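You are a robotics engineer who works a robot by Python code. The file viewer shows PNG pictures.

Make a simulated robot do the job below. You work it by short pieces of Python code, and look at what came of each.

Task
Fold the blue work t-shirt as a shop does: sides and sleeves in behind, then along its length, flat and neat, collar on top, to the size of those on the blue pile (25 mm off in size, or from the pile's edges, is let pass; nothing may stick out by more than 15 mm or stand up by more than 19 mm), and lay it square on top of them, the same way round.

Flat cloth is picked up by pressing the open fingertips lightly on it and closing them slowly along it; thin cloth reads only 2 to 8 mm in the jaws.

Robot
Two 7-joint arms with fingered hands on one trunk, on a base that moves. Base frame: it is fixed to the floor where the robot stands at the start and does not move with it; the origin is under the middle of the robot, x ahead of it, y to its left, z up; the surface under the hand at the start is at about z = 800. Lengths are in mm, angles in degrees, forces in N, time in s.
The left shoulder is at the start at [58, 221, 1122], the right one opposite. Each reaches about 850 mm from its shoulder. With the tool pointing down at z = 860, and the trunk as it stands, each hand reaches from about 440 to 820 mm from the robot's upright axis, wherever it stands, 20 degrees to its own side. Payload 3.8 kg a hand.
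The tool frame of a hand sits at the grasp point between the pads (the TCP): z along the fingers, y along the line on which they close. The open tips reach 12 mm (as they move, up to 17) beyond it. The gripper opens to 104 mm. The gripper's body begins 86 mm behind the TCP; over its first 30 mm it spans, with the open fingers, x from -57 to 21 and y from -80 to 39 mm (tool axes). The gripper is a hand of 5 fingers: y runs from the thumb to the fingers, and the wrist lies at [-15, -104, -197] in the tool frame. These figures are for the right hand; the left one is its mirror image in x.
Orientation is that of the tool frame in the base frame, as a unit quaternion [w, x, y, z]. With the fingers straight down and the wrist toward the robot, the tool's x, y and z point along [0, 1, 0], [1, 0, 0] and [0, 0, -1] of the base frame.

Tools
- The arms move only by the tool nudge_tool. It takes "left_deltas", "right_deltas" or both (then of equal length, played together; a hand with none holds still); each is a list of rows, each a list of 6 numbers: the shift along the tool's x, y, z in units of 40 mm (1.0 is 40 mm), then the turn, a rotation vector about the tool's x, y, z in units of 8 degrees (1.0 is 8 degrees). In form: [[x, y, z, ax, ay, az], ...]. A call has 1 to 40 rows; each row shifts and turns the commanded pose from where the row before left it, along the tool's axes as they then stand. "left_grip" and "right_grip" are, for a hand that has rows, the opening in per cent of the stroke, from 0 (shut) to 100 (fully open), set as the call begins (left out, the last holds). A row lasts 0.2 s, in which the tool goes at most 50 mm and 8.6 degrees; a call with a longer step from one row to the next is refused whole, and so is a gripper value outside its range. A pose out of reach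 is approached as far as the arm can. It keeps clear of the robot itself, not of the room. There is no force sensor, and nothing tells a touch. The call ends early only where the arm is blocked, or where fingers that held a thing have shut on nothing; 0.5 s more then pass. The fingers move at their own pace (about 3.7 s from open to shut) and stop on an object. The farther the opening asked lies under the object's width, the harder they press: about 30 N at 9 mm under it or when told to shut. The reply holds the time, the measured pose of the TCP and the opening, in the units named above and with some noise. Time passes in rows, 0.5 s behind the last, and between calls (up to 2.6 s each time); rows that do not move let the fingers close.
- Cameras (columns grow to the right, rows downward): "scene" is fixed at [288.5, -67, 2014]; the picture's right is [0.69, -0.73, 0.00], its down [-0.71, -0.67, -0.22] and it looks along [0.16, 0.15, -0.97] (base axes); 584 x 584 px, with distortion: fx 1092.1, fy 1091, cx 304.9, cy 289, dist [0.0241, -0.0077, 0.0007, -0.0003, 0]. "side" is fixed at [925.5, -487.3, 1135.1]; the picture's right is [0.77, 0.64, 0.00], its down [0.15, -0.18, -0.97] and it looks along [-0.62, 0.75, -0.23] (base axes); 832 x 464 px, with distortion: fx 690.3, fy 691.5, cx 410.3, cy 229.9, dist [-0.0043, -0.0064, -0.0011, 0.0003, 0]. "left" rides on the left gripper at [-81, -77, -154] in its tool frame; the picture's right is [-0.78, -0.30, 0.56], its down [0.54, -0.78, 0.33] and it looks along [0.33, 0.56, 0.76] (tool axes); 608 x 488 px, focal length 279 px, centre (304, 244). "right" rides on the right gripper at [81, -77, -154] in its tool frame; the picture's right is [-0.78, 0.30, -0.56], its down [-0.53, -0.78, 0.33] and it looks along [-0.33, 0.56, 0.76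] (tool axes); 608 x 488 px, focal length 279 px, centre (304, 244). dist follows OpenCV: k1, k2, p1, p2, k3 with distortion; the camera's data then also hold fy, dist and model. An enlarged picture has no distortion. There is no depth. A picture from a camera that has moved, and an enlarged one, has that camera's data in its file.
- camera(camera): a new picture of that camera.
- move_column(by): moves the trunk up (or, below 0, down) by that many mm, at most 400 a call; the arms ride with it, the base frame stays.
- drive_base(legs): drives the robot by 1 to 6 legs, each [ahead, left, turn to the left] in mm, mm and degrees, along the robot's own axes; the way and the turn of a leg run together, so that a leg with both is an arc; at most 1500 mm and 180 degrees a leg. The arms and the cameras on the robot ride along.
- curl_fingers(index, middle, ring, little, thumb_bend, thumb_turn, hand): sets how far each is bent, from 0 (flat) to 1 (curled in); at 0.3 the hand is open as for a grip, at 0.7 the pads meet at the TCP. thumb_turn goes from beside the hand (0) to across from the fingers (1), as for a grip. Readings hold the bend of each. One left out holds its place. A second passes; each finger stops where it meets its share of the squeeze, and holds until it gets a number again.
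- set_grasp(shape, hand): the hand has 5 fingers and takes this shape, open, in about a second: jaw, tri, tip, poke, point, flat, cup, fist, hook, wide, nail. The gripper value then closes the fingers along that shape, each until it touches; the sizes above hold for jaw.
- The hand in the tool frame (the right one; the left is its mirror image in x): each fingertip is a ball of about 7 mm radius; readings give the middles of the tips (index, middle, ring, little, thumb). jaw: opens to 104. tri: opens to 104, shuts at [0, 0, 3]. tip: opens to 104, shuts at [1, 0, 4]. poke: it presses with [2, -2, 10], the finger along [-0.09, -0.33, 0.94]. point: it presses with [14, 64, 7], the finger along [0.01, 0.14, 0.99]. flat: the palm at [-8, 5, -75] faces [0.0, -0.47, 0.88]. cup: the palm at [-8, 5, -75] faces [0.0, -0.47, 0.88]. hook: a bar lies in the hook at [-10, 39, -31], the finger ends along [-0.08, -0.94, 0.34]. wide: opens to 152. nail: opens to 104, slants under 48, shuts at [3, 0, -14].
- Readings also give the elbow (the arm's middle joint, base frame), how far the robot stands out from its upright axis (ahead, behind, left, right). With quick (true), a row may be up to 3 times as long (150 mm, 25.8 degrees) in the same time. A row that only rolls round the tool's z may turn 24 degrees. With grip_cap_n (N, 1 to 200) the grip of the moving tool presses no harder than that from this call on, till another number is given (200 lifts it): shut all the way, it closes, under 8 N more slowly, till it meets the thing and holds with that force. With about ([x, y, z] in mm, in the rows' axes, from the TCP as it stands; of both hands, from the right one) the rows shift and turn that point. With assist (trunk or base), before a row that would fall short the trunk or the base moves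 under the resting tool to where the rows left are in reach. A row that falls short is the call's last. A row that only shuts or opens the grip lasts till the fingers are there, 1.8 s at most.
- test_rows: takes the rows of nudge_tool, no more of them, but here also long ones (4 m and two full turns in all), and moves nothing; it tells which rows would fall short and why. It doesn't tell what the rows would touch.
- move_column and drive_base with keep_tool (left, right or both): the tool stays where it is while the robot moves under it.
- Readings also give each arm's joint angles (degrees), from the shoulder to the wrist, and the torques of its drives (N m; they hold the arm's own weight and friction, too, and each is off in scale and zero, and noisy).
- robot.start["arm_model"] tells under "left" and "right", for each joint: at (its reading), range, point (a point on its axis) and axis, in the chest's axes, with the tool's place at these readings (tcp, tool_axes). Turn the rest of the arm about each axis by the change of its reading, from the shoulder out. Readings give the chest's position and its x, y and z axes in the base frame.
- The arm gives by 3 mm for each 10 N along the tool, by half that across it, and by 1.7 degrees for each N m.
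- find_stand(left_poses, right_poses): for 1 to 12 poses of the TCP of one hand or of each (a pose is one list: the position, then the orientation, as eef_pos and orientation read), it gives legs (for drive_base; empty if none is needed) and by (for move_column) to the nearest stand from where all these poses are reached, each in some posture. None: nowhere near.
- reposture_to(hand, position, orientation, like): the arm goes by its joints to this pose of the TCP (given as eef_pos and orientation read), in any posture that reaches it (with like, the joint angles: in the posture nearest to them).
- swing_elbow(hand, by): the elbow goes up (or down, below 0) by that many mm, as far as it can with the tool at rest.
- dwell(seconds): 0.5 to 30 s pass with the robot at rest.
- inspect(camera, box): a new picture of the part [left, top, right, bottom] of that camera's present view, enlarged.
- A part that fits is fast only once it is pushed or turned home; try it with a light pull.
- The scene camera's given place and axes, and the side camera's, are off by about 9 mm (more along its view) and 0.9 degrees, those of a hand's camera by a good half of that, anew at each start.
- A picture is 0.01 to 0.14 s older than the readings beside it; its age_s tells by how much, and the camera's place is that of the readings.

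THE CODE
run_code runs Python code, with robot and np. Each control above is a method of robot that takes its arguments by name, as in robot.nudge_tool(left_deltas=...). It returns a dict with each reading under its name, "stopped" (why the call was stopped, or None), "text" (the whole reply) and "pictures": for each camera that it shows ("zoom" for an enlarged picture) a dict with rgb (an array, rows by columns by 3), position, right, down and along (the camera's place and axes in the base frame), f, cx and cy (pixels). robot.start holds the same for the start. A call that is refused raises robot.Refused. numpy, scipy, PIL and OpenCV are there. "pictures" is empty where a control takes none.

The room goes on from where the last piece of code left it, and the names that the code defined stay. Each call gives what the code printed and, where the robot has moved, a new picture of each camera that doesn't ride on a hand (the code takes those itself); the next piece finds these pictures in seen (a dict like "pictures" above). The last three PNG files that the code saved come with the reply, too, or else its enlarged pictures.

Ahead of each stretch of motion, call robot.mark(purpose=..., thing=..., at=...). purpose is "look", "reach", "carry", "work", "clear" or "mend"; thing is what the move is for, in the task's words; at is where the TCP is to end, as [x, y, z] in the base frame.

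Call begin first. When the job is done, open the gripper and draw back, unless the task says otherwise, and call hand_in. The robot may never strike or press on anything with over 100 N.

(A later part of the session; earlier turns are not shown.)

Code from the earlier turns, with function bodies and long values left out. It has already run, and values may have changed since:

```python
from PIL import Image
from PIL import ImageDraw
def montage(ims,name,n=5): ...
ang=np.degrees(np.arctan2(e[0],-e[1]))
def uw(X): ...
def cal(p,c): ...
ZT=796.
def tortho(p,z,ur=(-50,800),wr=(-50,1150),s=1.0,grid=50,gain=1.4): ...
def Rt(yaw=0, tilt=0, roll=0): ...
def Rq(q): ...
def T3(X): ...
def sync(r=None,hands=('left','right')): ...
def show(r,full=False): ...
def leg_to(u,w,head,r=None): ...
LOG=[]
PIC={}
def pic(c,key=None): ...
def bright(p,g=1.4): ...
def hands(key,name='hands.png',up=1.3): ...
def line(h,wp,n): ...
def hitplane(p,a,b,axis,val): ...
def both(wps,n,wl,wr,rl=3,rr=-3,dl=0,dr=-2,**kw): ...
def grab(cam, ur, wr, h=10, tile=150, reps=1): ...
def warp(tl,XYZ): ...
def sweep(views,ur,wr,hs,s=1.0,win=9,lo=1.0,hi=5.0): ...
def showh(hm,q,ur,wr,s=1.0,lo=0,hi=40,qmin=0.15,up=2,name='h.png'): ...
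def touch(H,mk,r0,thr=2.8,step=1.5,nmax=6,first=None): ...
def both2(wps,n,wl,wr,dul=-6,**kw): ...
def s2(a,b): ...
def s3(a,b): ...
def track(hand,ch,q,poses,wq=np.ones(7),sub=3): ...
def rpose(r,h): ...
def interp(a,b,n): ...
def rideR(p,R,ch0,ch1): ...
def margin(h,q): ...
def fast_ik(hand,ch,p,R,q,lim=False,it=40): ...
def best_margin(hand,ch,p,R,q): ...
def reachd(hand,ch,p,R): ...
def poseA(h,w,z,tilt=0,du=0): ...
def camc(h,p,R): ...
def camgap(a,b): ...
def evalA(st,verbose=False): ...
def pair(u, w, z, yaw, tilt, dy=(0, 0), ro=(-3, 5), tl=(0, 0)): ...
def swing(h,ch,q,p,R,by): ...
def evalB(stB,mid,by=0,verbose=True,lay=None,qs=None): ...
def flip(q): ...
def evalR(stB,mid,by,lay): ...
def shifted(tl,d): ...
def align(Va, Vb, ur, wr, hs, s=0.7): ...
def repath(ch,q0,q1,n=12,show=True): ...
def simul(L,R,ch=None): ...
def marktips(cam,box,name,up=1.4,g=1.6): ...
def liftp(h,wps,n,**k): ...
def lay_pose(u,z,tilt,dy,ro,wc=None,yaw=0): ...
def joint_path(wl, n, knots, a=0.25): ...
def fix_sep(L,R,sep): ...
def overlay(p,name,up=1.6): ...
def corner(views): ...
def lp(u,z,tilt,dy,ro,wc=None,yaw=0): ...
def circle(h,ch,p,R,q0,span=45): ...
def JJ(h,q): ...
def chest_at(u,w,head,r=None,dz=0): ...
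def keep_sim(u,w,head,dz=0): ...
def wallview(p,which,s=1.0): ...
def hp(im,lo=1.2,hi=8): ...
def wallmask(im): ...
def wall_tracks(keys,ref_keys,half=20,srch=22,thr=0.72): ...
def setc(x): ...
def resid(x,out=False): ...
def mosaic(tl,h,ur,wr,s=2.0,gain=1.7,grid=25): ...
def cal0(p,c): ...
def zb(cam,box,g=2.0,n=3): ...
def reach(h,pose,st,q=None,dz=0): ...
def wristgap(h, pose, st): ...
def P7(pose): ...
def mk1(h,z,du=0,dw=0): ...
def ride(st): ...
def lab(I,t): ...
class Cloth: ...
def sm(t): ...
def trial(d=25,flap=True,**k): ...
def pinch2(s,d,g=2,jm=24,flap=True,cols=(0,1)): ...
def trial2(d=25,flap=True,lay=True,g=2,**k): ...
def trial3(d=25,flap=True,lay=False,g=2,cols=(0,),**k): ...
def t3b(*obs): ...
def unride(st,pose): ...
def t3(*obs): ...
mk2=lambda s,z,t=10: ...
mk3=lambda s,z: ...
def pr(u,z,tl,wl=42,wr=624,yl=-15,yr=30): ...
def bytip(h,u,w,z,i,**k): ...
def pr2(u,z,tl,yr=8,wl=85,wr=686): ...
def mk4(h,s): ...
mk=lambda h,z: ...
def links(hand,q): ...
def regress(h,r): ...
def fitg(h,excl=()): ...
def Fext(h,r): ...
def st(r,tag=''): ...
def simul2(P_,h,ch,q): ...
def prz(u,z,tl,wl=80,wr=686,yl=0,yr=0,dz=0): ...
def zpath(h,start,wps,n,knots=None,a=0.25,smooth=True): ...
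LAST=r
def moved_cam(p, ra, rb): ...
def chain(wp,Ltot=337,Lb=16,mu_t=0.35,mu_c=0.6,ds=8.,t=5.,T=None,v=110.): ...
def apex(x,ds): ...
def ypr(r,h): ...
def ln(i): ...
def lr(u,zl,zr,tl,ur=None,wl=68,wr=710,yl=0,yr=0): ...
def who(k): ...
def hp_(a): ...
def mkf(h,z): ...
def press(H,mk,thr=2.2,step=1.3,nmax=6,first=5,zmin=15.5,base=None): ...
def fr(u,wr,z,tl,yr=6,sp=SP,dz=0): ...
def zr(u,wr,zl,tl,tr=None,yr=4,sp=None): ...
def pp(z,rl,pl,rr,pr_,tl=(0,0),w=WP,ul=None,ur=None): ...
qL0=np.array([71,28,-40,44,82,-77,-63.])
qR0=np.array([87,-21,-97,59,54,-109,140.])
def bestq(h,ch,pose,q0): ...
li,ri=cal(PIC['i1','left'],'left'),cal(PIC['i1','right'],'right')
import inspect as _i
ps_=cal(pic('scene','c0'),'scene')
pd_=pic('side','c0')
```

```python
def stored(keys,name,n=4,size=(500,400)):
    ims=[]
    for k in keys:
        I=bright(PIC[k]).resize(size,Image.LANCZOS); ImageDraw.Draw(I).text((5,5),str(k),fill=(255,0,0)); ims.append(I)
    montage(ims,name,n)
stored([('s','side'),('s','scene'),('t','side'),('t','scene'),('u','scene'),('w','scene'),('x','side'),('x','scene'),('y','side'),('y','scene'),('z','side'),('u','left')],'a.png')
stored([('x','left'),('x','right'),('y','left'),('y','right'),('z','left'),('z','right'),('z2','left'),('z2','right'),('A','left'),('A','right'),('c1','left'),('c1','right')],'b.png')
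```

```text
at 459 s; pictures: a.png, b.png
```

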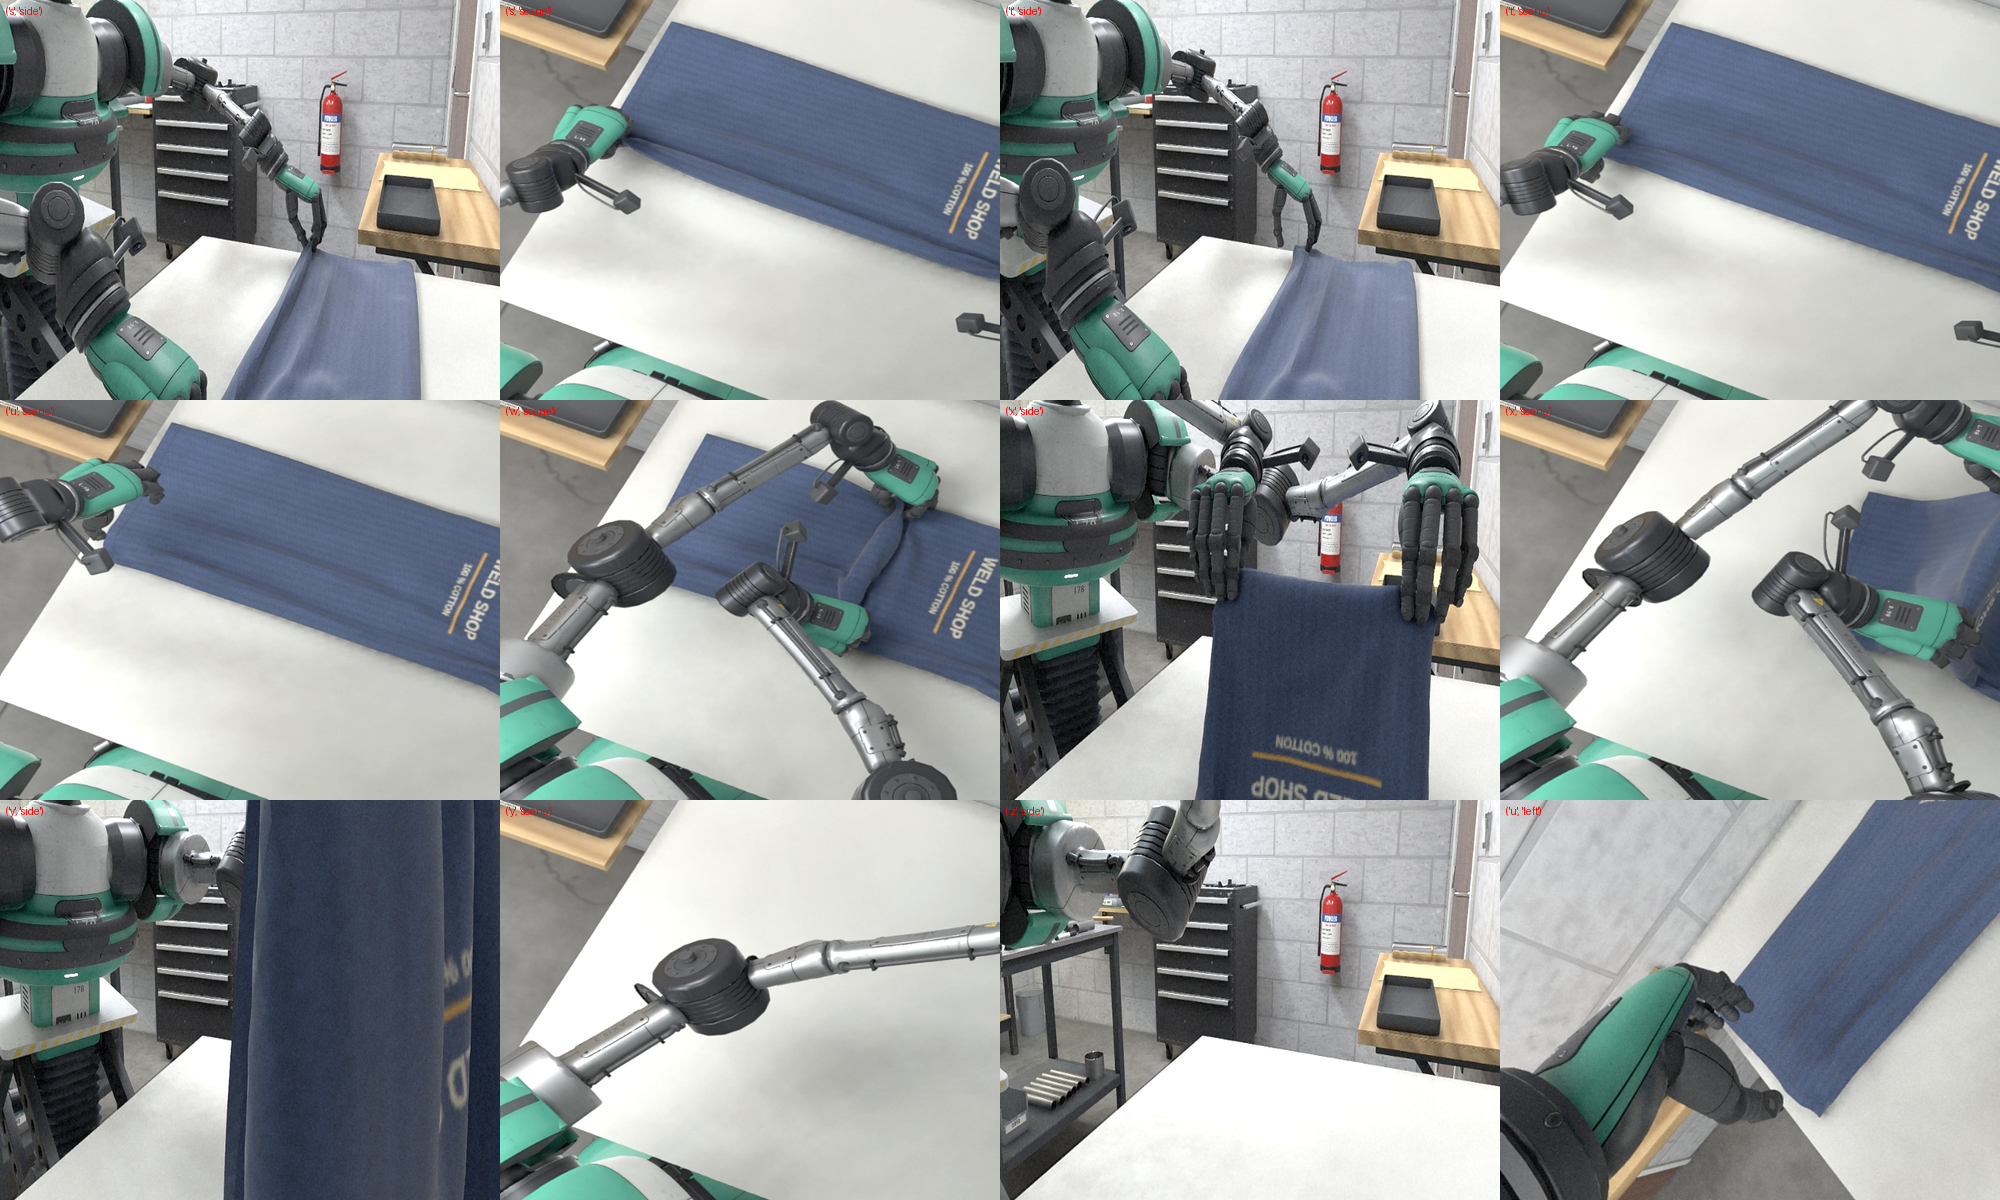

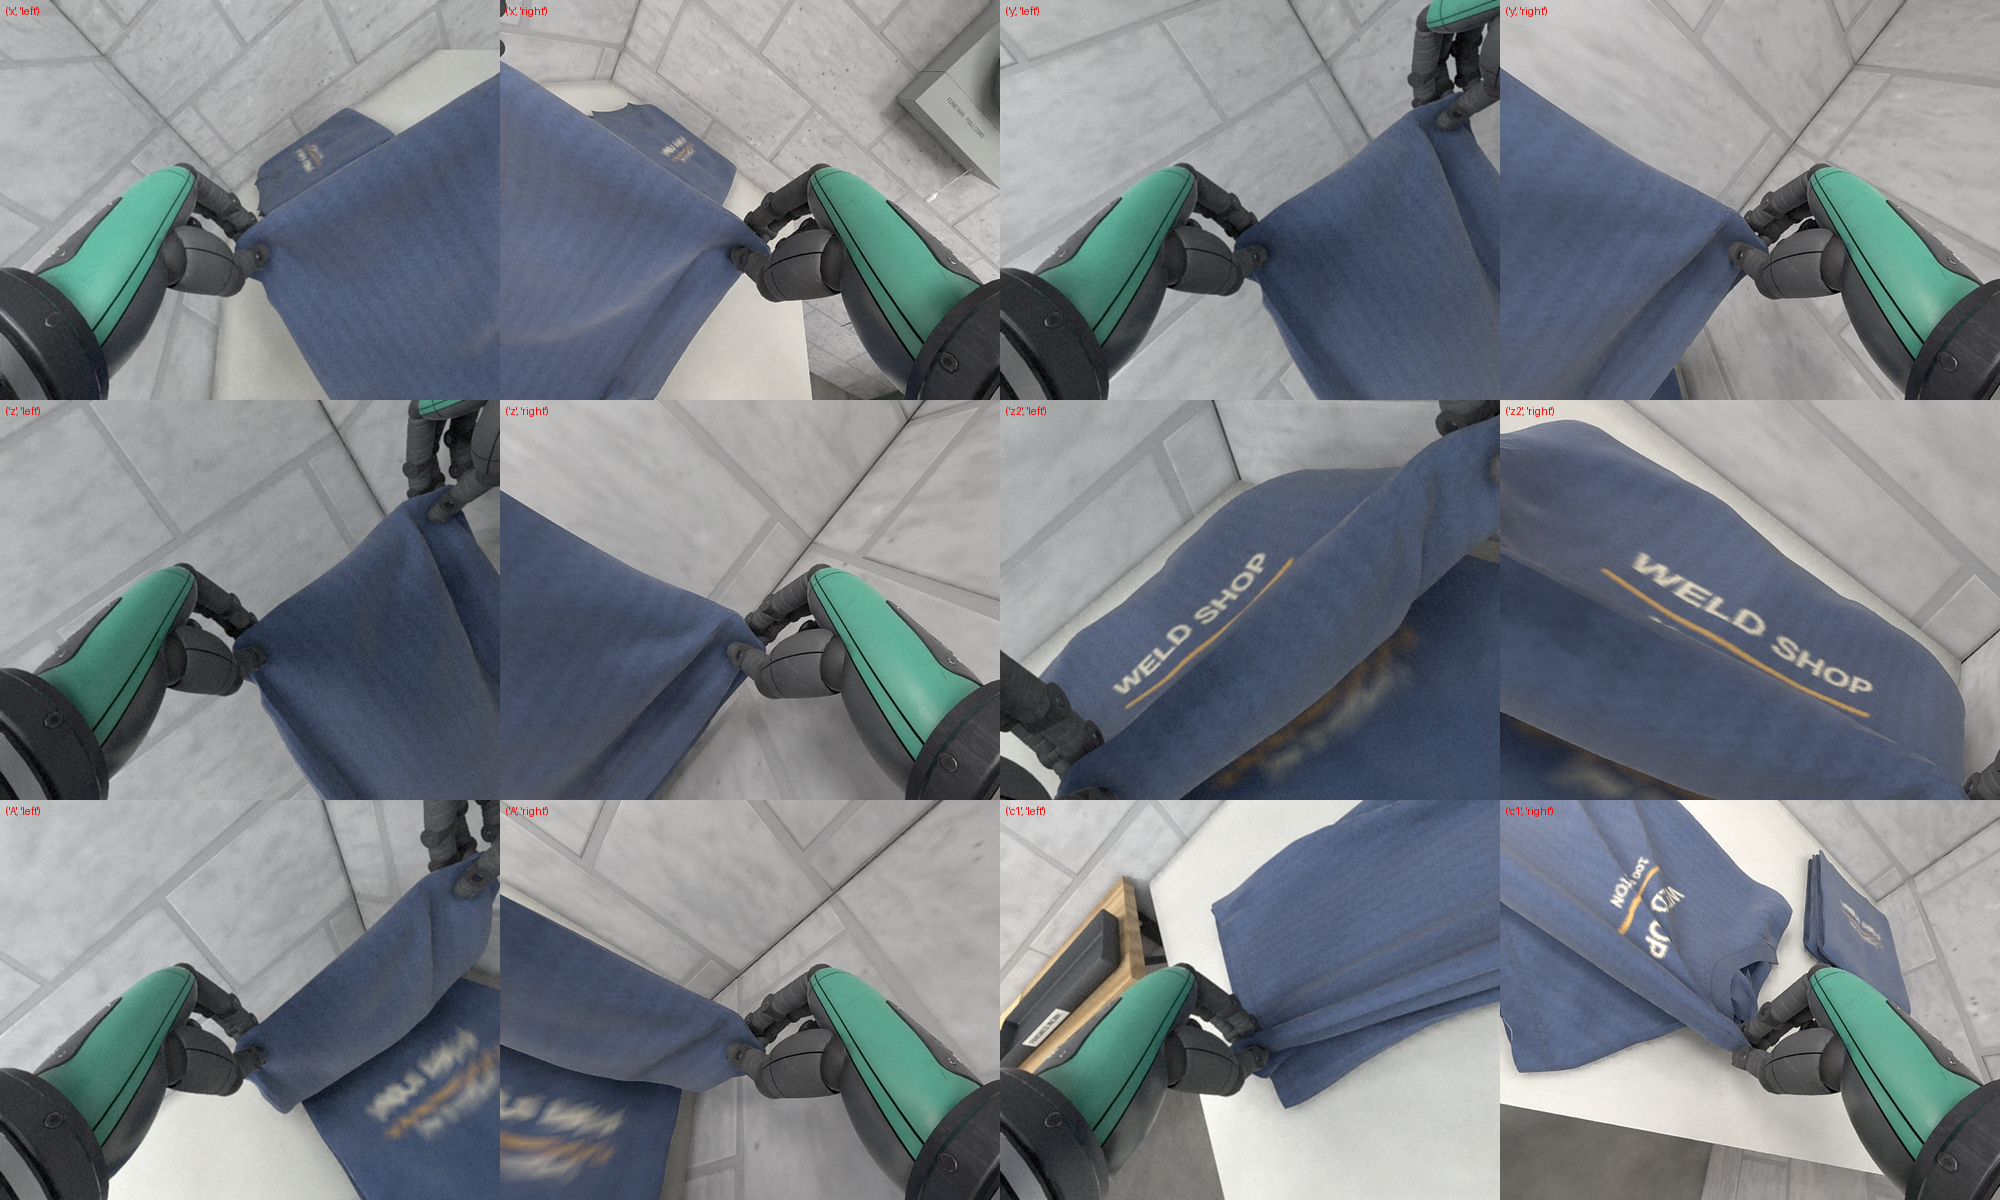

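```python
import time
t0=time.time()
print([m for m in dir(Cloth) if not m.startswith('__')])
```

```text
['detect', 'img', 'pinch', 'run', 'widths']
at 459 s; pictures: none, as the robot has not moved
```

```python
UL,UR=500,352
for st_ in [(-187,215,-32),(-187,240,-32),(-187,260,-30),(-187,240,-36),(-187,289,-25)]:
    ch=chest_at(*st_)
    for cfg in [(6,8,10,13),(5,10,8,12)]:
        a,b=pp(20,*cfg,tl=(2,2),w=365)
        ql,el,e1=bestq('left',ch,a,np.array([100,60,-60,30,60,-60,-40.]))
        qr,er,e2=bestq('right',ch,b,np.array([81,-17,-89,57,35,-96,122.]))
        print(st_,cfg,'gap %.0f'%camgap(a,b),'wg %.0f %.0f'%(wristgap('left',a,st_),wristgap('right',b,st_)),'L',ql.round(),margin('left',ql).min().round(),el.round(),'e %.1f'%e1,'R',qr.round(),margin('right',qr).min().round(),er.round(),'e %.1f'%e2)
for i in (31,36,38,39,40,41,44): print(i,np.round(LOG[i]['left_joint angles']),np.round(LOG[i]['right_joint angles']))
print([(j['range']) for j in robot.start['arm_model']['right']['joints']] if 'joints' in robot.start['arm_model']['right'] else robot.start['arm_model']['right'])
```

```text
(-187, 215, -32) (6, 8, 10, 13) gap 59 wg 621 575 L [ 82.  21. -56.  19.  99. -77. -76.] 17.0 [ 415.  232. 1059.] e 0.0 R [ 81. -18. -90.  56.  34. -97. 122.] 5.0 [ 306. -159. 1042.] e 0.0
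(-187, 215, -32) (5, 10, 8, 12) gap 52 wg 622 583 L [ 83.  20. -59.  18. 101. -78. -78.] 16.0 [ 416.  229. 1062.] e 0.2 R [ 81. -20. -90.  52.  35. -98. 121.] 3.0 [ 304. -148. 1045.] e 0.0
(-187, 240, -32) (6, 8, 10, 13) gap 59 wg 614 583 L [ 79.  29. -59.  31. 102. -77. -72.] 29.0 [ 415.  248. 1049.] e 0.0 R [ 81. -22. -90.  52.  34. -97. 123.] 1.0 [ 309. -161. 1043.] e 0.0
(-187, 240, -32) (5, 10, 8, 12) gap 52 wg 614 591 L [ 80.  28. -59.  30. 103. -77. -74.] 28.0 [ 416.  247. 1049.] e 0.0 R [ 81. -25. -90.  48.  35. -98. 121.] -2.0 [ 306. -149. 1047.] e 0.0
(-187, 260, -30) (6, 8, 10, 13) gap 59 wg 615 584 L [ 80.  27. -59.  29. 103. -78. -74.] 27.0 [ 414.  237. 1050.] e 0.0 R [ 80. -23. -90.  52.  34. -99. 125.] 0.0 [ 319. -167. 1043.] e 0.0
(-187, 260, -30) (5, 10, 8, 12) gap 52 wg 616 592 L [ 80.  27. -60.  29. 103. -78. -76.] 27.0 [ 415.  235. 1051.] e 0.0 R [ 81. -25. -90.  47.  35. -99. 123.] -2.0 [ 316. -156. 1046.] e 0.0
(-187, 240, -36) (6, 8, 10, 13) gap 59 wg 600 595 L [ 75.  39. -58.  42. 104. -75. -68.] 40.0 [ 418.  273. 1041.] e 0.0 R [ 80. -29. -91.  45.  34. -94. 120.] -6.0 [ 290. -147. 1047.] e 0.0
(-187, 240, -36) (5, 10, 8, 12) gap 52 wg 601 603 L [ 76.  39. -62.  42. 107. -75. -70.] 40.0 [ 419.  273. 1045.] e 0.0 R [ 81. -32. -91.  40.  35. -94. 118.] -9.0 [ 286. -132. 1051.] e 0.0
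(-187, 289, -25) (6, 8, 10, 13) gap 59 wg 625 580 L [  89.   19. -100.   15.  141.  -77.  -84.] 13.0 [ 416.  171. 1068.] e 2.1 R [  80.  -20.  -89.   54.   34. -102.  128.] 3.0 [ 343. -180. 1040.] e 0.0
(-187, 289, -25) (5, 10, 8, 12) gap 52 wg 626 588 L [  90.   19. -100.   16.  140.  -77.  -86.] 14.0 [ 416.  170. 1068.] e 2.7 R [  80.  -23.  -89.   50.   35. -102.  126.] 0.0 [ 340. -170. 1043.] e 0.0
31 [ 74.  29. -41.  45.  82. -80. -61.] [  94.  -20.  -97.   62.   62. -110.  141.]
36 [ 71.  28. -40.  44.  82. -76. -64.] [  87.  -21.  -97.   59.   54. -109.  140.]
38 [ 72.  25. -41.  41.  81. -76. -64.] [  87.  -17.  -97.   63.   54. -109.  140.]
39 [ 83.  18. -30.  42.  90. -75. -57.] [ 127.  -11. -114.   78.   79. -116.  135.]
40 [ 94.   3. -46.  57.  18. -46.  35.] [ 130.   31. -121.   59.   52.  -23.   69.]
41 [ 86.  13. -65.  79.  28. -70.  58.] [ 61.  20. -13.  83.  17. -74.   7.]
44 [ 70.  18. -75. 108.  20. -85.  79.] [ 21.  23.   4. 118.  20. -83.   3.]
{'at': [106.76, 61.55, -62.82, 122.73, -101.53, 97.58, -122.57], 'range': [[-66.0, 170.0], [-23.0, 147.0], [-147.0, 147.0], [2.0, 144.0], [-164.0, 164.0], [-115.0, 115.0], [-172.0, 172.0]], 'point': [[39.7, -152.1, 0.2], [39.7, -221.1, 0.2], [79.7, -298.2, 12.3], [191.1, -465.3, 60.0], [241.0, -393.1, 124.8], [301.7, -207.6, 232.6], [341.8, -207.6, 194.9]], 'axis': [[0.0, -1.0, 0.0], [0.2886, 0.0, -0.9574], [0.4561, -0.8792, 0.1375], [-0.6413, -0.2176, 0.7358], [0.2724, 0.8319, 0.4835], [-0.5747, 0.5437, -0.6117], [0.729, 0.0005, -0.6845]], 'slides': [False, False, False, False, False, False, False], 'tcp': [438.3, -192.3, 56.1], 'tool_axes': [[0.004, 1.0, 0.005], [0.9854, -0.0048, 0.1703], [0.1703, 0.0042, -0.9854]]}
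at 459 s; pictures: none, as the robot has not moved
```

```python
def tg(r,h):
    t=np.array(r[h+'_fingertips']); return [round(float(np.linalg.norm(t[i]-t[4])),1) for i in range(3)], round(float(t[0,1]-t[4,1]),1), round(float(t[1,1]-t[4,1]),1)
for i in (19,20,22,36,37,38,39,40,41,44,53,54):
    r=LOG[i]; print(i,r['left_gripper_width'],tg(r,'left'),r['right_gripper_width'],tg(r,'right'))
for i in (33,34,35,36,37,38):
    r=LOG[i]; print(i,np.round(r['left_fingertips']).tolist(),np.round(r['right_fingertips']).tolist())
print(len(LOG))
for i in range(len(LOG)-45,len(LOG)): print(ln(i),tg(LOG[i],'left')[1],tg(LOG[i],'right')[1])
```

```text
19 4.3 ([15.9, 19.7, 31.6], 15.0, 13.9) 3.4 ([16.8, 19.5, 29.6], 15.7, 14.3)
20 2.7 ([17.3, 19.9, 30.3], 16.4, 12.9) 0.0 ([17.3, 20.1, 31.3], 16.5, 13.0)
22 2.7 ([17.3, 19.9, 30.3], 16.4, 12.9) 0.0 ([17.3, 20.1, 31.3], 16.5, 13.0)
36 68.7 ([84.6, 85.0, 89.3], 84.3, 84.3) 44.1 ([59.4, 61.0, 61.1], 59.0, 60.0)
37 22.4 ([28.3, 32.0, 38.0], 27.6, 30.1) 14.8 ([27.1, 30.3, 36.0], 26.5, 27.9)
38 6.2 ([19.7, 23.1, 31.2], 19.2, 18.7) 4.5 ([19.8, 22.7, 33.4], 18.7, 17.3)
39 0.0 ([19.3, 20.3, 32.0], 18.3, 16.4) 1.3 ([19.4, 22.0, 33.0], 19.3, 16.7)
40 0.0 ([19.1, 19.0, 28.1], 17.3, 16.3) 0.0 ([18.4, 22.4, 35.5], 17.7, 12.3)
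41 0.0 ([17.6, 20.1, 27.8], 16.0, 17.6) 0.0 ([18.8, 20.3, 36.0], 18.0, 11.2)
44 0.0 ([19.0, 20.8, 27.1], 16.9, 18.5) 0.0 ([17.8, 20.3, 36.0], 17.3, 11.2)
53 0.0 ([10.6, 10.4, 27.6], 8.4, 4.1) 0.0 ([13.3, 10.1, 26.2], 10.2, -0.1)
54 0.0 ([10.6, 10.4, 27.6], 8.4, 4.1) 0.0 ([11.8, 11.1, 26.9], 9.9, -1.1)
33 [[-6.0, 42.0, 4.0], [11.0, 41.0, 4.0], [28.0, 42.0, 0.0], [42.0, 44.0, -13.0], [0.0, -43.0, 3.0]] [[6.0, 41.0, 4.0], [-11.0, 41.0, 4.0], [-28.0, 43.0, 0.0], [-42.0, 41.0, -12.0], [-1.0, -42.0, 3.0]]
34 [[-6.0, 42.0, 4.0], [11.0, 42.0, 4.0], [28.0, 42.0, 0.0], [42.0, 44.0, -13.0], [0.0, -43.0, 3.0]] [[6.0, 32.0, 4.0], [-12.0, 36.0, 4.0], [-28.0, 33.0, 0.0], [-42.0, 32.0, -11.0], [0.0, -31.0, 3.0]]
35 [[-7.0, 42.0, 4.0], [11.0, 42.0, 4.0], [28.0, 42.0, 0.0], [42.0, 44.0, -13.0], [0.0, -43.0, 3.0]] [[6.0, 29.0, 4.0], [-11.0, 30.0, 4.0], [-28.0, 24.0, 0.0], [-43.0, 26.0, -12.0], [0.0, -31.0, 3.0]]
36 [[-7.0, 42.0, 4.0], [11.0, 42.0, 4.0], [28.0, 42.0, 0.0], [42.0, 44.0, -13.0], [0.0, -43.0, 3.0]] [[7.0, 28.0, 4.0], [-11.0, 29.0, 5.0], [-29.0, 23.0, -0.0], [-42.0, 25.0, -12.0], [0.0, -31.0, 3.0]]
37 [[-6.0, 15.0, 3.0], [11.0, 17.0, 4.0], [29.0, 12.0, 0.0], [42.0, 15.0, -12.0], [0.0, -13.0, 1.0]] [[6.0, 12.0, 4.0], [-11.0, 14.0, 3.0], [-27.0, 9.0, 2.0], [-44.0, 11.0, -11.0], [0.0, -14.0, 2.0]]
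38 [[-4.0, 11.0, 3.0], [13.0, 10.0, 4.0], [28.0, 5.0, 0.0], [44.0, 8.0, -12.0], [-0.0, -8.0, 1.0]] [[8.0, 10.0, 4.0], [-12.0, 9.0, 4.0], [-28.0, 4.0, 1.0], [-42.0, 7.0, -12.0], [3.0, -8.0, 1.0]]
172
127 318 |389,80,37 y0 t2 w0 F-2 |300,684,51 y-8 t2 w0 F-1 14.7 10.2
128 319 |389,80,36 y0 t2 w0 F-1 |281,683,58 y-8 t3 w0 F-4 14.7 10.2
129 320 |390,81,36 y0 t2 w0 F0 |269,684,58 y-8 t3 w0 F-4 14.7 10.5
130 321 |392,81,35 y0 t2 w0 F-0 |256,684,56 y-8 t3 w0 F-8 14.7 10.0
131 322 |392,81,35 y0 t2 w0 F-0 |244,684,56 y-8 t3 w0 F-8 14.7 10.6
132 323 |352,82,35 y0 t2 w0 F-1 |223,684,53 y-8 t3 w0 F-9 14.7 10.6
133 324 |322,81,36 y0 t2 w0 F-0 |203,684,53 y-8 t3 w0 F-9 14.7 10.6
134 331 |328,92,34 y-1 t2 w0 F-0 |197,692,49 y-9 t3 w0 F-9 14.7 10.6
135 334 |224,98,37 y-5 t2 w0 F-0 |75,688,52 y-9 t3 w0 F-9 14.7 11.9
136 338 |122,121,40 y-11 t2 w0 F-1 |-59,695,47 y-5 t1 w0 F-8 14.7 11.2
137 339 |98,126,42 y-13 t2 w0 F-1 |-98,696,48 y-5 t3 w0 F-1 14.7 10.7
138 342 |107,123,172 y-12 t6 w0 F0 |-76,696,176 y-6 t3 w0 F-1 14.7 10.7
139 345 |154,109,473 y-11 t20 w0 F-0 |42,702,481 y-11 t20 w0 F-0 15.8 10.7
140 351 |320,83,473 y0 t20 w0 F0 |324,687,482 y0 t20 w0 F-1 15.2 10.7
141 357 |535,82,258 y0 t11 w0 F-1 |535,687,255 y0 t11 w0 F0 15.2 10.7
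142 362 |335,82,33 y0 t2 w0 F-1 |346,687,32 y0 t0 w0 F-0 15.2 10.7
143 364 |335,82,33 y0 t2 w0 F-0 |325,703,78 y0 t0 w59 F-1 15.2 74.4
144 366 |335,82,33 y0 t2 w0 F-1 |378,698,62 y0 t0 w40 F-1 15.2 56.6
145 367 |335,81,33 y0 t2 w0 F-0 |386,690,24 y0 t0 w26 F-1 15.2 41.0
146 369 |335,81,33 y0 t2 w0 F-1 |385,689,22 y0 t0 w0 F3 15.2 6.0
147 372 |335,82,33 y0 t2 w0 F-0 |381,728,57 y0 t0 w0 F-2 15.2 8.0
148 376 |335,82,33 y0 t2 w0 F-0 |393,680,25 y10 t0 w56 F0 15.2 70.1
149 377 |335,81,33 y0 t2 w0 F-1 |392,681,22 y10 t0 w56 F1 15.2 70.1
code229:3: RuntimeWarning: invalid value encountered in arccos
  yaw=np.degrees(np.arctan2(y[1],y[0]))-ang; return round(yaw), round(np.degrees(np.arccos(-z[2])))
Traceback (most recent call last):
  File "code288", line 8, in <module>
    for i in range(len(LOG)-45,len(LOG)): print(ln(i),tg(LOG[i],'left')[1],tg(LOG[i],'right')[1])
                                                ~~^^^
  File "code230", line 3, in ln
    return f"{i} {r_['t']:.0f} "+" ".join(f"|{','.join(str(int(round(x))) for x in T3(np.array(r_[h+'_eef_pos'])))} y{ypr(r_,h)[0]} t{ypr(r_,h)[1]} w{r_[h+'_gripper_width']:.0f} F{Fext(h,r_)[2]:.0f}" for h in ('left','right'))
                                 ~~~~~~~~^^^^^^^^^^^^^^^^^^^^^^^^^^^^^^^^^^^^^^^^^^^^^^^^^^^^^^^^^^^^^^^^^^^^^^^^^^^^^^^^^^^^^^^^^^^^^^^^^^^^^^^^^^^^^^^^^^^^^^^^^^^^^^^^^^^^^^^^^^^^^^^^^^^^^^^^^^^^^^^^^^^^^^^^^^^^^^^^^^^^^^^^^
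  File "code230", line 3, in <genexpr>
    return f"{i} {r_['t']:.0f} "+" ".join(f"|{','.join(str(int(round(x))) for x in T3(np.array(r_[h+'_eef_pos'])))} y{ypr(r_,h)[0]} t{ypr(r_,h)[1]} w{r_[h+'_gripper_width']:.0f} F{Fext(h,r_)[2]:.0f}" for h in ('left','right'))
                                                                                                                      ~~~^^^^^^
  File "code229", line 3, in ypr
    yaw=np.degrees(np.arctan2(y[1],y[0]))-ang; return round(yaw), round(np.degrees(np.arccos(-z[2])))
                                                                  ~~~~~^^^^^^^^^^^^^^^^^^^^^^^^^^^^^^
ValueError: cannot convert float NaN to integer
at 459 s; pictures: none, as the robot has not moved
```

```python
def ypr(r_,h):
    R=Rq(r_[h+'_orientation']); y=R[:,1]; z=R[:,2]
    yaw=np.degrees(np.arctan2(y[1],y[0]))-ang; return round(yaw), round(np.degrees(np.arccos(np.clip(-z[2],-1,1))))
t0=time.time(); ims=[]
for d in (25,58):
    c_,o,im=trial2(d=d,f0=133,g=3); print(d,o,round(time.time()-t0)); ims+=list(im)
montage(ims,'a.png',2)
```

```text
25 (25, [133, 133, 133, 133, 133, 133], [143, 134, 125, 143, 157, 170], [143, 152, 120, 155, 172, 193], 36) 25
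58 (58, [133, 133, 133, 133, 133, 133], [131, 129, 121, 120, 118, 115], [145, 112, 120, 129, 128, 116], 45) 52
at 459 s; pictures: a.png
```

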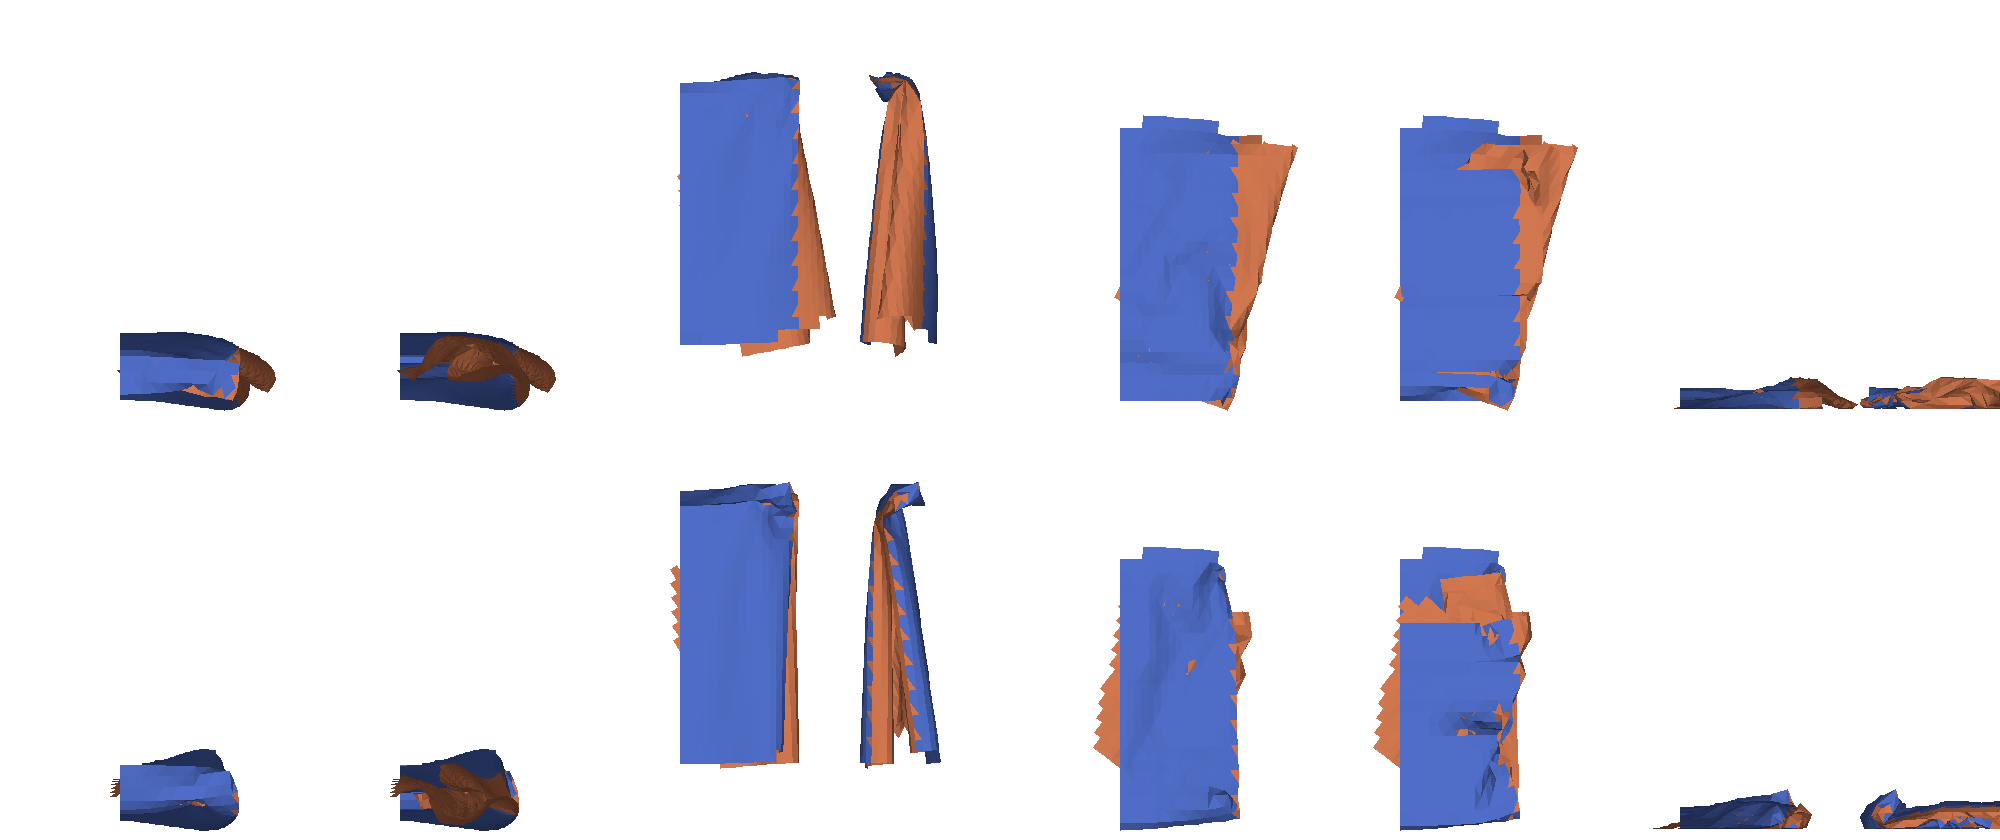

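```python
import os; print(os.cpu_count())
t0=time.time(); ims=[]
for d,Lb in ((42,14),(50,14),(42,18),(50,18)):
    c_,o,im=trial2(d=d,f0=133,g=3,Lb=Lb); print(d,Lb,o,round(time.time()-t0)); ims+=list(im)
montage(ims,'a.png',2)
```

```text
2
42 14 (41, [133, 133, 133, 133, 133, 133], [134, 130, 125, 127, 127, 127], [145, 144, 132, 136, 143, 147], 32) 28
50 14 (50, [133, 133, 133, 133, 133, 133], [130, 128, 128, 125, 122, 119], [135, 130, 132, 130, 128, 122], 37) 55
42 18 (41, [130, 133, 133, 134, 133, 133], [131, 131, 133, 136, 149, 161], [114, 122, 129, 143, 152, 152], 48) 80
50 18 (50, [130, 133, 133, 134, 133, 133], [128, 127, 132, 131, 136, 141], [135, 124, 129, 139, 146, 157], 48) 105
at 459 s; pictures: a.png
```

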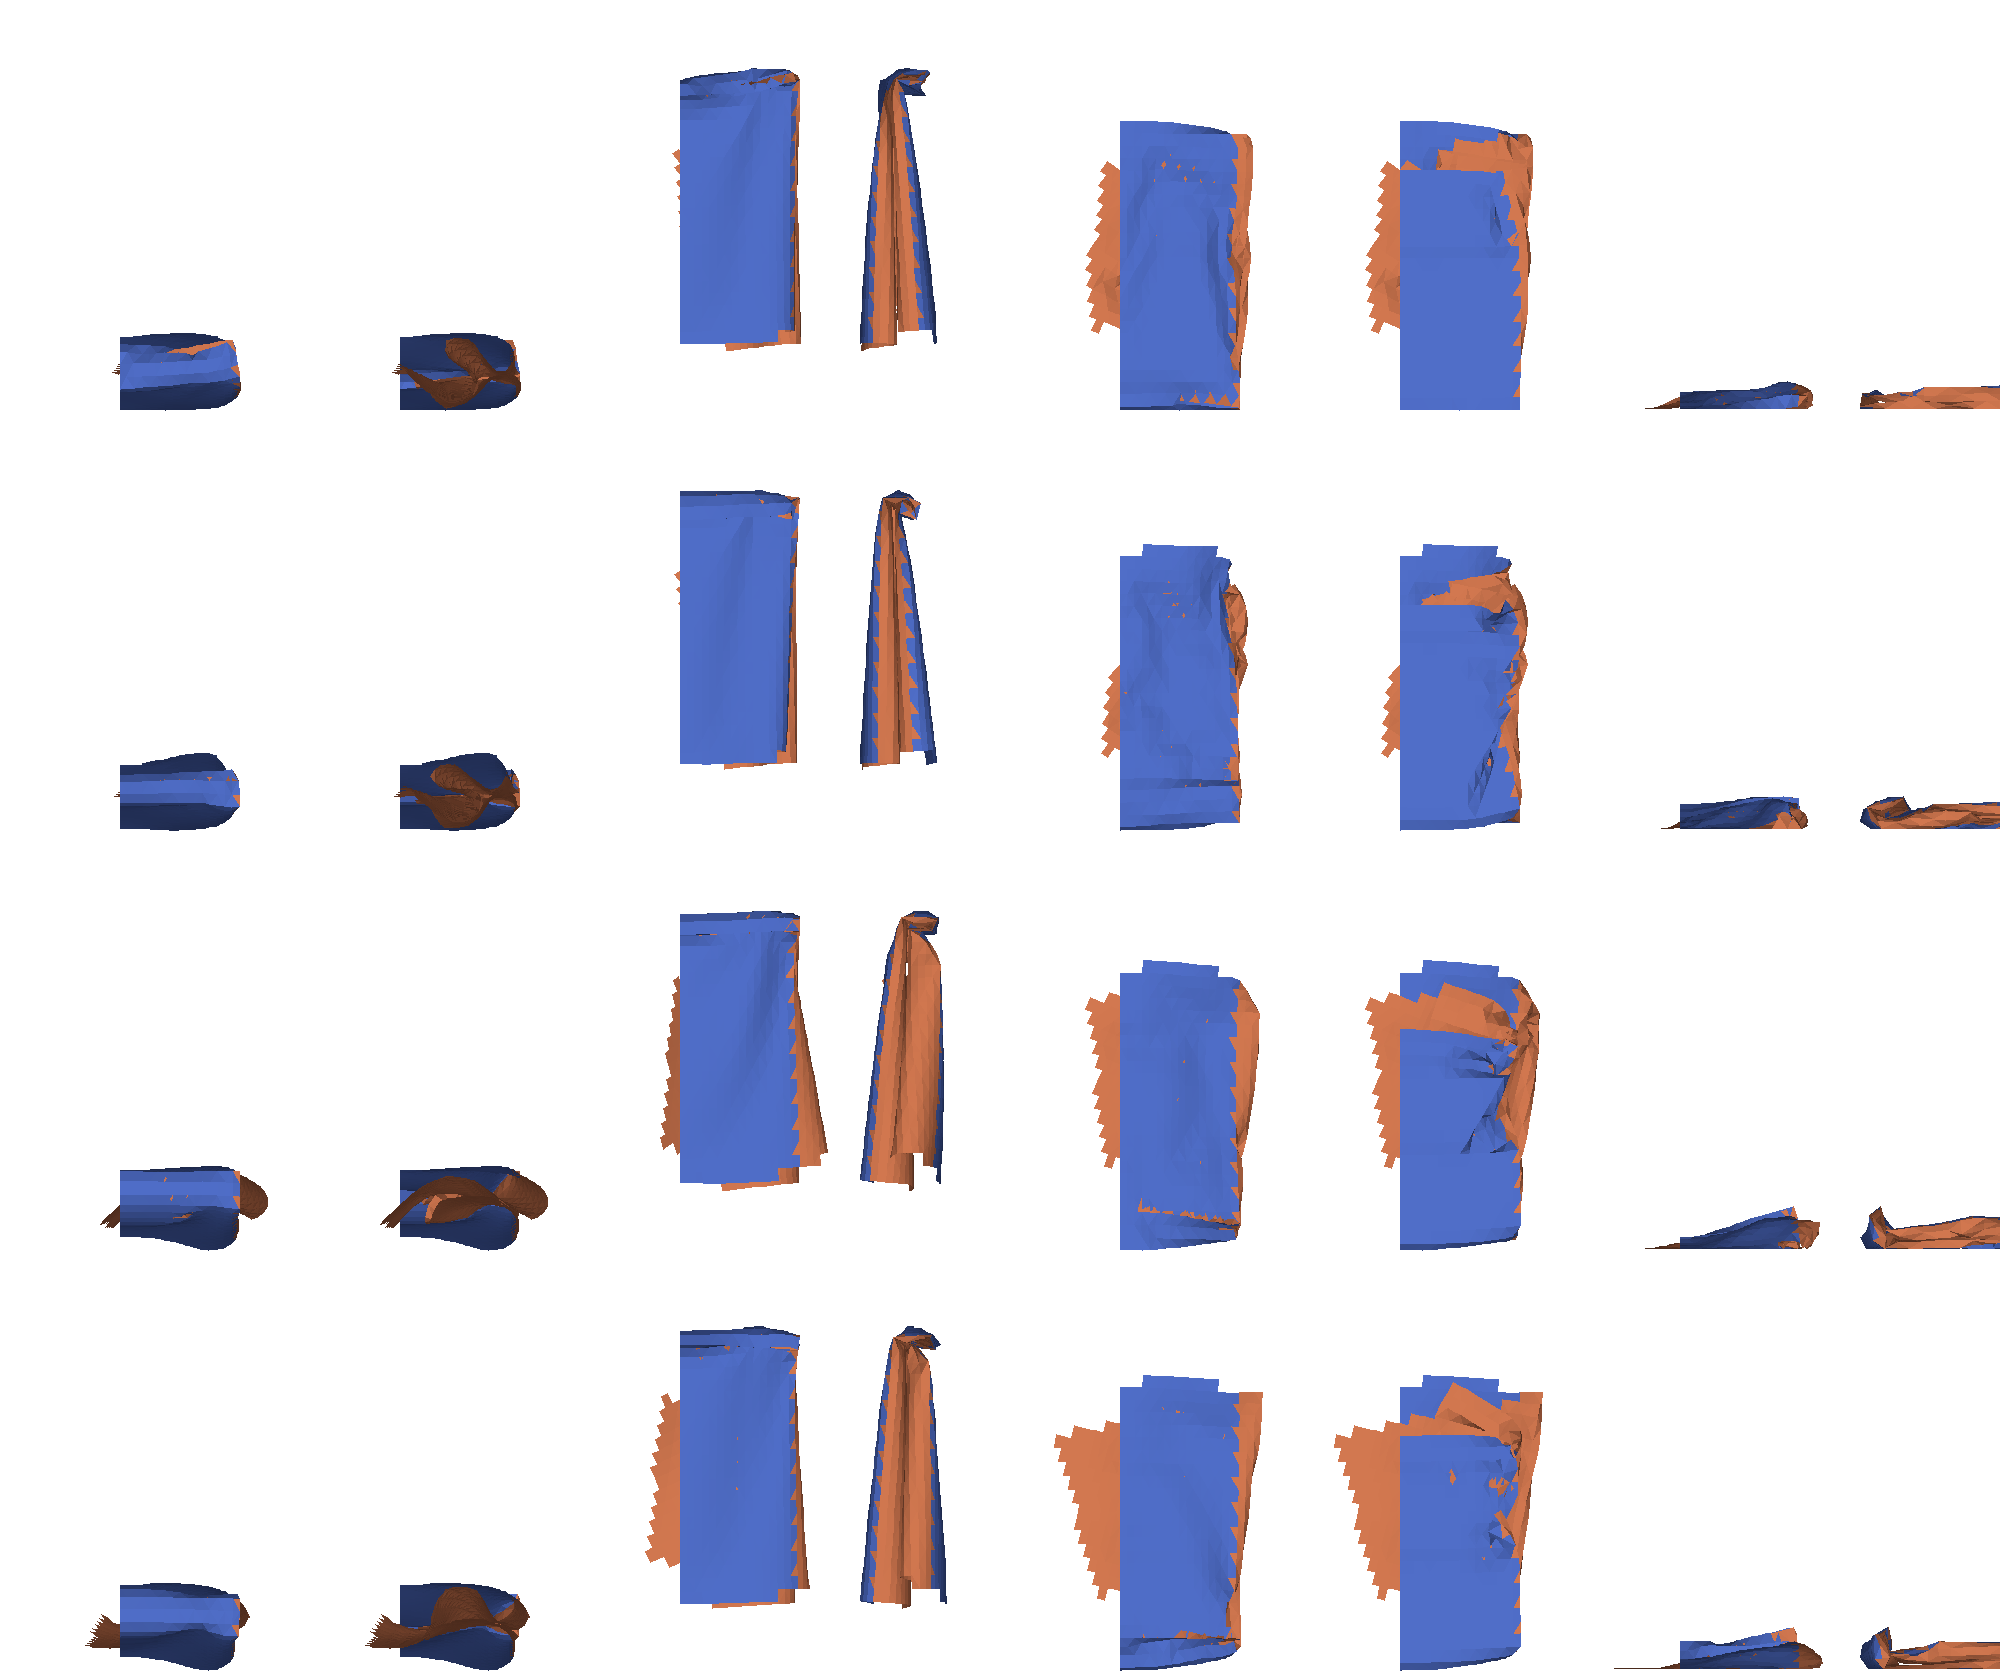

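```python
UL,UR=504,350
print({k:v for k,v in LAST.items() if 'stand' in k or 'out' in k})
for st_ in [(-187,215,-32),(-187,230,-32),(-187,215,-34),(-187,200,-35),(-187,250,-30)]:
    ch=chest_at(*st_)
    for cfg in [(9,3,11,6),(7,3,13,6),(6,3,14,7)]:
        a,b=pp(20,*cfg,tl=(2,2),w=375)
        ql,el,e1=bestq('left',ch,a,np.array([80,30,-60,30,100,-77,-74.]))
        qr,er,e2=bestq('right',ch,b,np.array([81,-17,-89,57,35,-96,122.]))
        print(st_,cfg,'gap %.0f'%camgap(a,b),'wg %.0f %.0f'%(wristgap('left',a,st_),wristgap('right',b,st_)),'L',ql.round(),margin('left',ql).min().round(),'e %.1f'%e1,'R',qr.round(),margin('right',qr).min().round(),'e %.1f'%e2)
rd=ride((-187,225,-32))
for h in rd: print(h,T3(rd[h][0]))
```

```text
{"left joints allow a turn about the tool's z of": [50.0, -90.0], "right joints allow a turn about the tool's z of": [100.0, -50.0], 'stands out': [780.0, 360.0, 470.0, 490.0]}
(-187, 215, -32) (9, 3, 11, 6) gap 57 wg 628 581 L [ 83.  24. -67.  24. 109. -73. -68.] 22.0 e 6.4 R [ 81. -19. -89.  53.  34. -99. 127.] 4.0 e 0.0
(-187, 215, -32) (7, 3, 13, 6) gap 57 wg 622 576 L [ 83.  20. -56.  18.  98. -75. -71.] 16.0 e 0.0 R [ 80. -17. -90.  56.  33. -99. 129.] 6.0 e 0.0
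(-187, 215, -32) (6, 3, 14, 7) gap 59 wg 619 571 L [ 81.  23. -59.  25. 101. -73. -68.] 23.0 e 0.0 R [ 80. -16. -90.  58.  33. -99. 129.] 7.0 e 0.0
(-187, 230, -32) (9, 3, 11, 6) gap 57 wg 624 586 L [ 84.  18. -56.  11.  99. -78. -75.] 9.0 e 0.4 R [  80.  -22.  -89.   51.   34. -100.  127.] 1.0 e 0.0
(-187, 230, -32) (7, 3, 13, 6) gap 57 wg 617 580 L [ 80.  25. -59.  27. 101. -74. -68.] 25.0 e 0.0 R [ 80. -20. -90.  54.  33. -99. 129.] 3.0 e 0.0
(-187, 230, -32) (6, 3, 14, 7) gap 59 wg 614 575 L [ 79.  27. -59.  31. 101. -73. -67.] 29.0 e 0.0 R [ 80. -19. -90.  56.  32. -99. 130.] 4.0 e 0.0
(-187, 215, -34) (9, 3, 11, 6) gap 57 wg 622 588 L [ 82.  23. -59.  19. 102. -76. -70.] 17.0 e 0.2 R [ 81. -22. -90.  50.  34. -98. 125.] 1.0 e 0.0
(-187, 215, -34) (7, 3, 13, 6) gap 57 wg 615 582 L [ 73.  20. -19.  29.  64. -82. -67.] 27.0 e 0.0 R [ 80. -21. -90.  53.  33. -98. 128.] 2.0 e 0.0
(-187, 215, -34) (6, 3, 14, 7) gap 59 wg 612 577 L [ 71.  20. -19.  33.  65. -82. -66.] 31.0 e 0.0 R [ 80. -19. -90.  55.  32. -97. 128.] 4.0 e 0.0
(-187, 200, -35) (9, 3, 11, 6) gap 57 wg 623 587 L [ 84.  19. -59.  12. 102. -76. -73.] 10.0 e 0.2 R [ 81. -21. -90.  50.  34. -97. 124.] 2.0 e 0.0
(-187, 200, -35) (7, 3, 13, 6) gap 57 wg 617 581 L [ 74.  19. -19.  27.  64. -81. -67.] 25.0 e 0.0 R [ 81. -20. -90.  53.  33. -97. 127.] 3.0 e 0.0
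(-187, 200, -35) (6, 3, 14, 7) gap 59 wg 613 576 L [ 72.  20. -19.  31.  64. -81. -66.] 29.0 e 0.0 R [ 80. -18. -90.  56.  32. -96. 127.] 5.0 e 0.0
(-187, 250, -30) (9, 3, 11, 6) gap 57 wg 625 586 L [ 89.  20. -99.  14. 141. -74. -77.] 12.0 e 1.3 R [  80.  -22.  -89.   51.   34. -101.  129.] 1.0 e 0.0
(-187, 250, -30) (7, 3, 13, 6) gap 57 wg 618 580 L [ 81.  24. -59.  26. 101. -75. -70.] 24.0 e 0.0 R [  80.  -20.  -90.   54.   33. -101.  131.] 3.0 e 0.0
(-187, 250, -30) (6, 3, 14, 7) gap 59 wg 614 575 L [ 80.  26. -59.  30. 101. -74. -68.] 28.0 e 0.0 R [  80.  -19.  -90.   56.   33. -101.  132.] 4.0 e 0.0
left [545.1 389.5 125. ]
right [208.5 892.6 135. ]
at 459 s; pictures: none, as the robot has not moved
```

```python
CFG=(6.5,3,13.5,6.5); ST=(-187,225,-32)
a,b=pp(20,*CFG,tl=(2,2),w=375)
robot.mark(purpose='reach',thing='blue work t-shirt',at=[float(x) for x in b[0]])
r=robot.drive_base(legs=[leg_to(*ST)]); LAST=r; LOG.append(r); sync(); show(r,True)
hands('j1')
```

```text
t 461.6 stopped None base [-188.2  230.2] -31.9 chest z 1133.0
left [547.3 389.3 123.3] w=63.7 elbow [262.  37. 273.] err [0. 0. 0.] rot [0. 0. 0.]
   q [82.3, 42.3, -65.5, 70.7, 61.8, -56.1, 20.4] tq [16.63, 2.23, 7.81, 2.28, -0.21, 0.92, -0.07] 
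   tips [[-5.2, 39.8, 4.5], [10.9, 40.9, 3.9], [27.1, 39.1, 0.2], [41.9, 42.0, -11.7], [-0.5, -40.2, 2.5]] bend [0.45, 0.45, 0.45, 0.45, 0.46, 1.0]
right [208.  891.8 133.6] w=65.1 elbow [-190.  712.  235.] err [0. 0. 0.] rot [0. 0. 0.]
   q [67.9, 44.6, -37.4, 71.5, 51.9, -67.7, 9.5] tq [15.76, 3.33, 6.88, 4.02, -0.24, 0.63, 0.02] 
   tips [[5.9, 39.9, 3.3], [-11.6, 38.6, 4.1], [-27.4, 40.1, 1.6], [-43.3, 41.6, -11.9], [0.1, -39.1, 2.8]] bend [0.45, 0.45, 0.45, 0.45, 0.45, 0.99]
at 462 s; pictures: scene, side, hands.png
```

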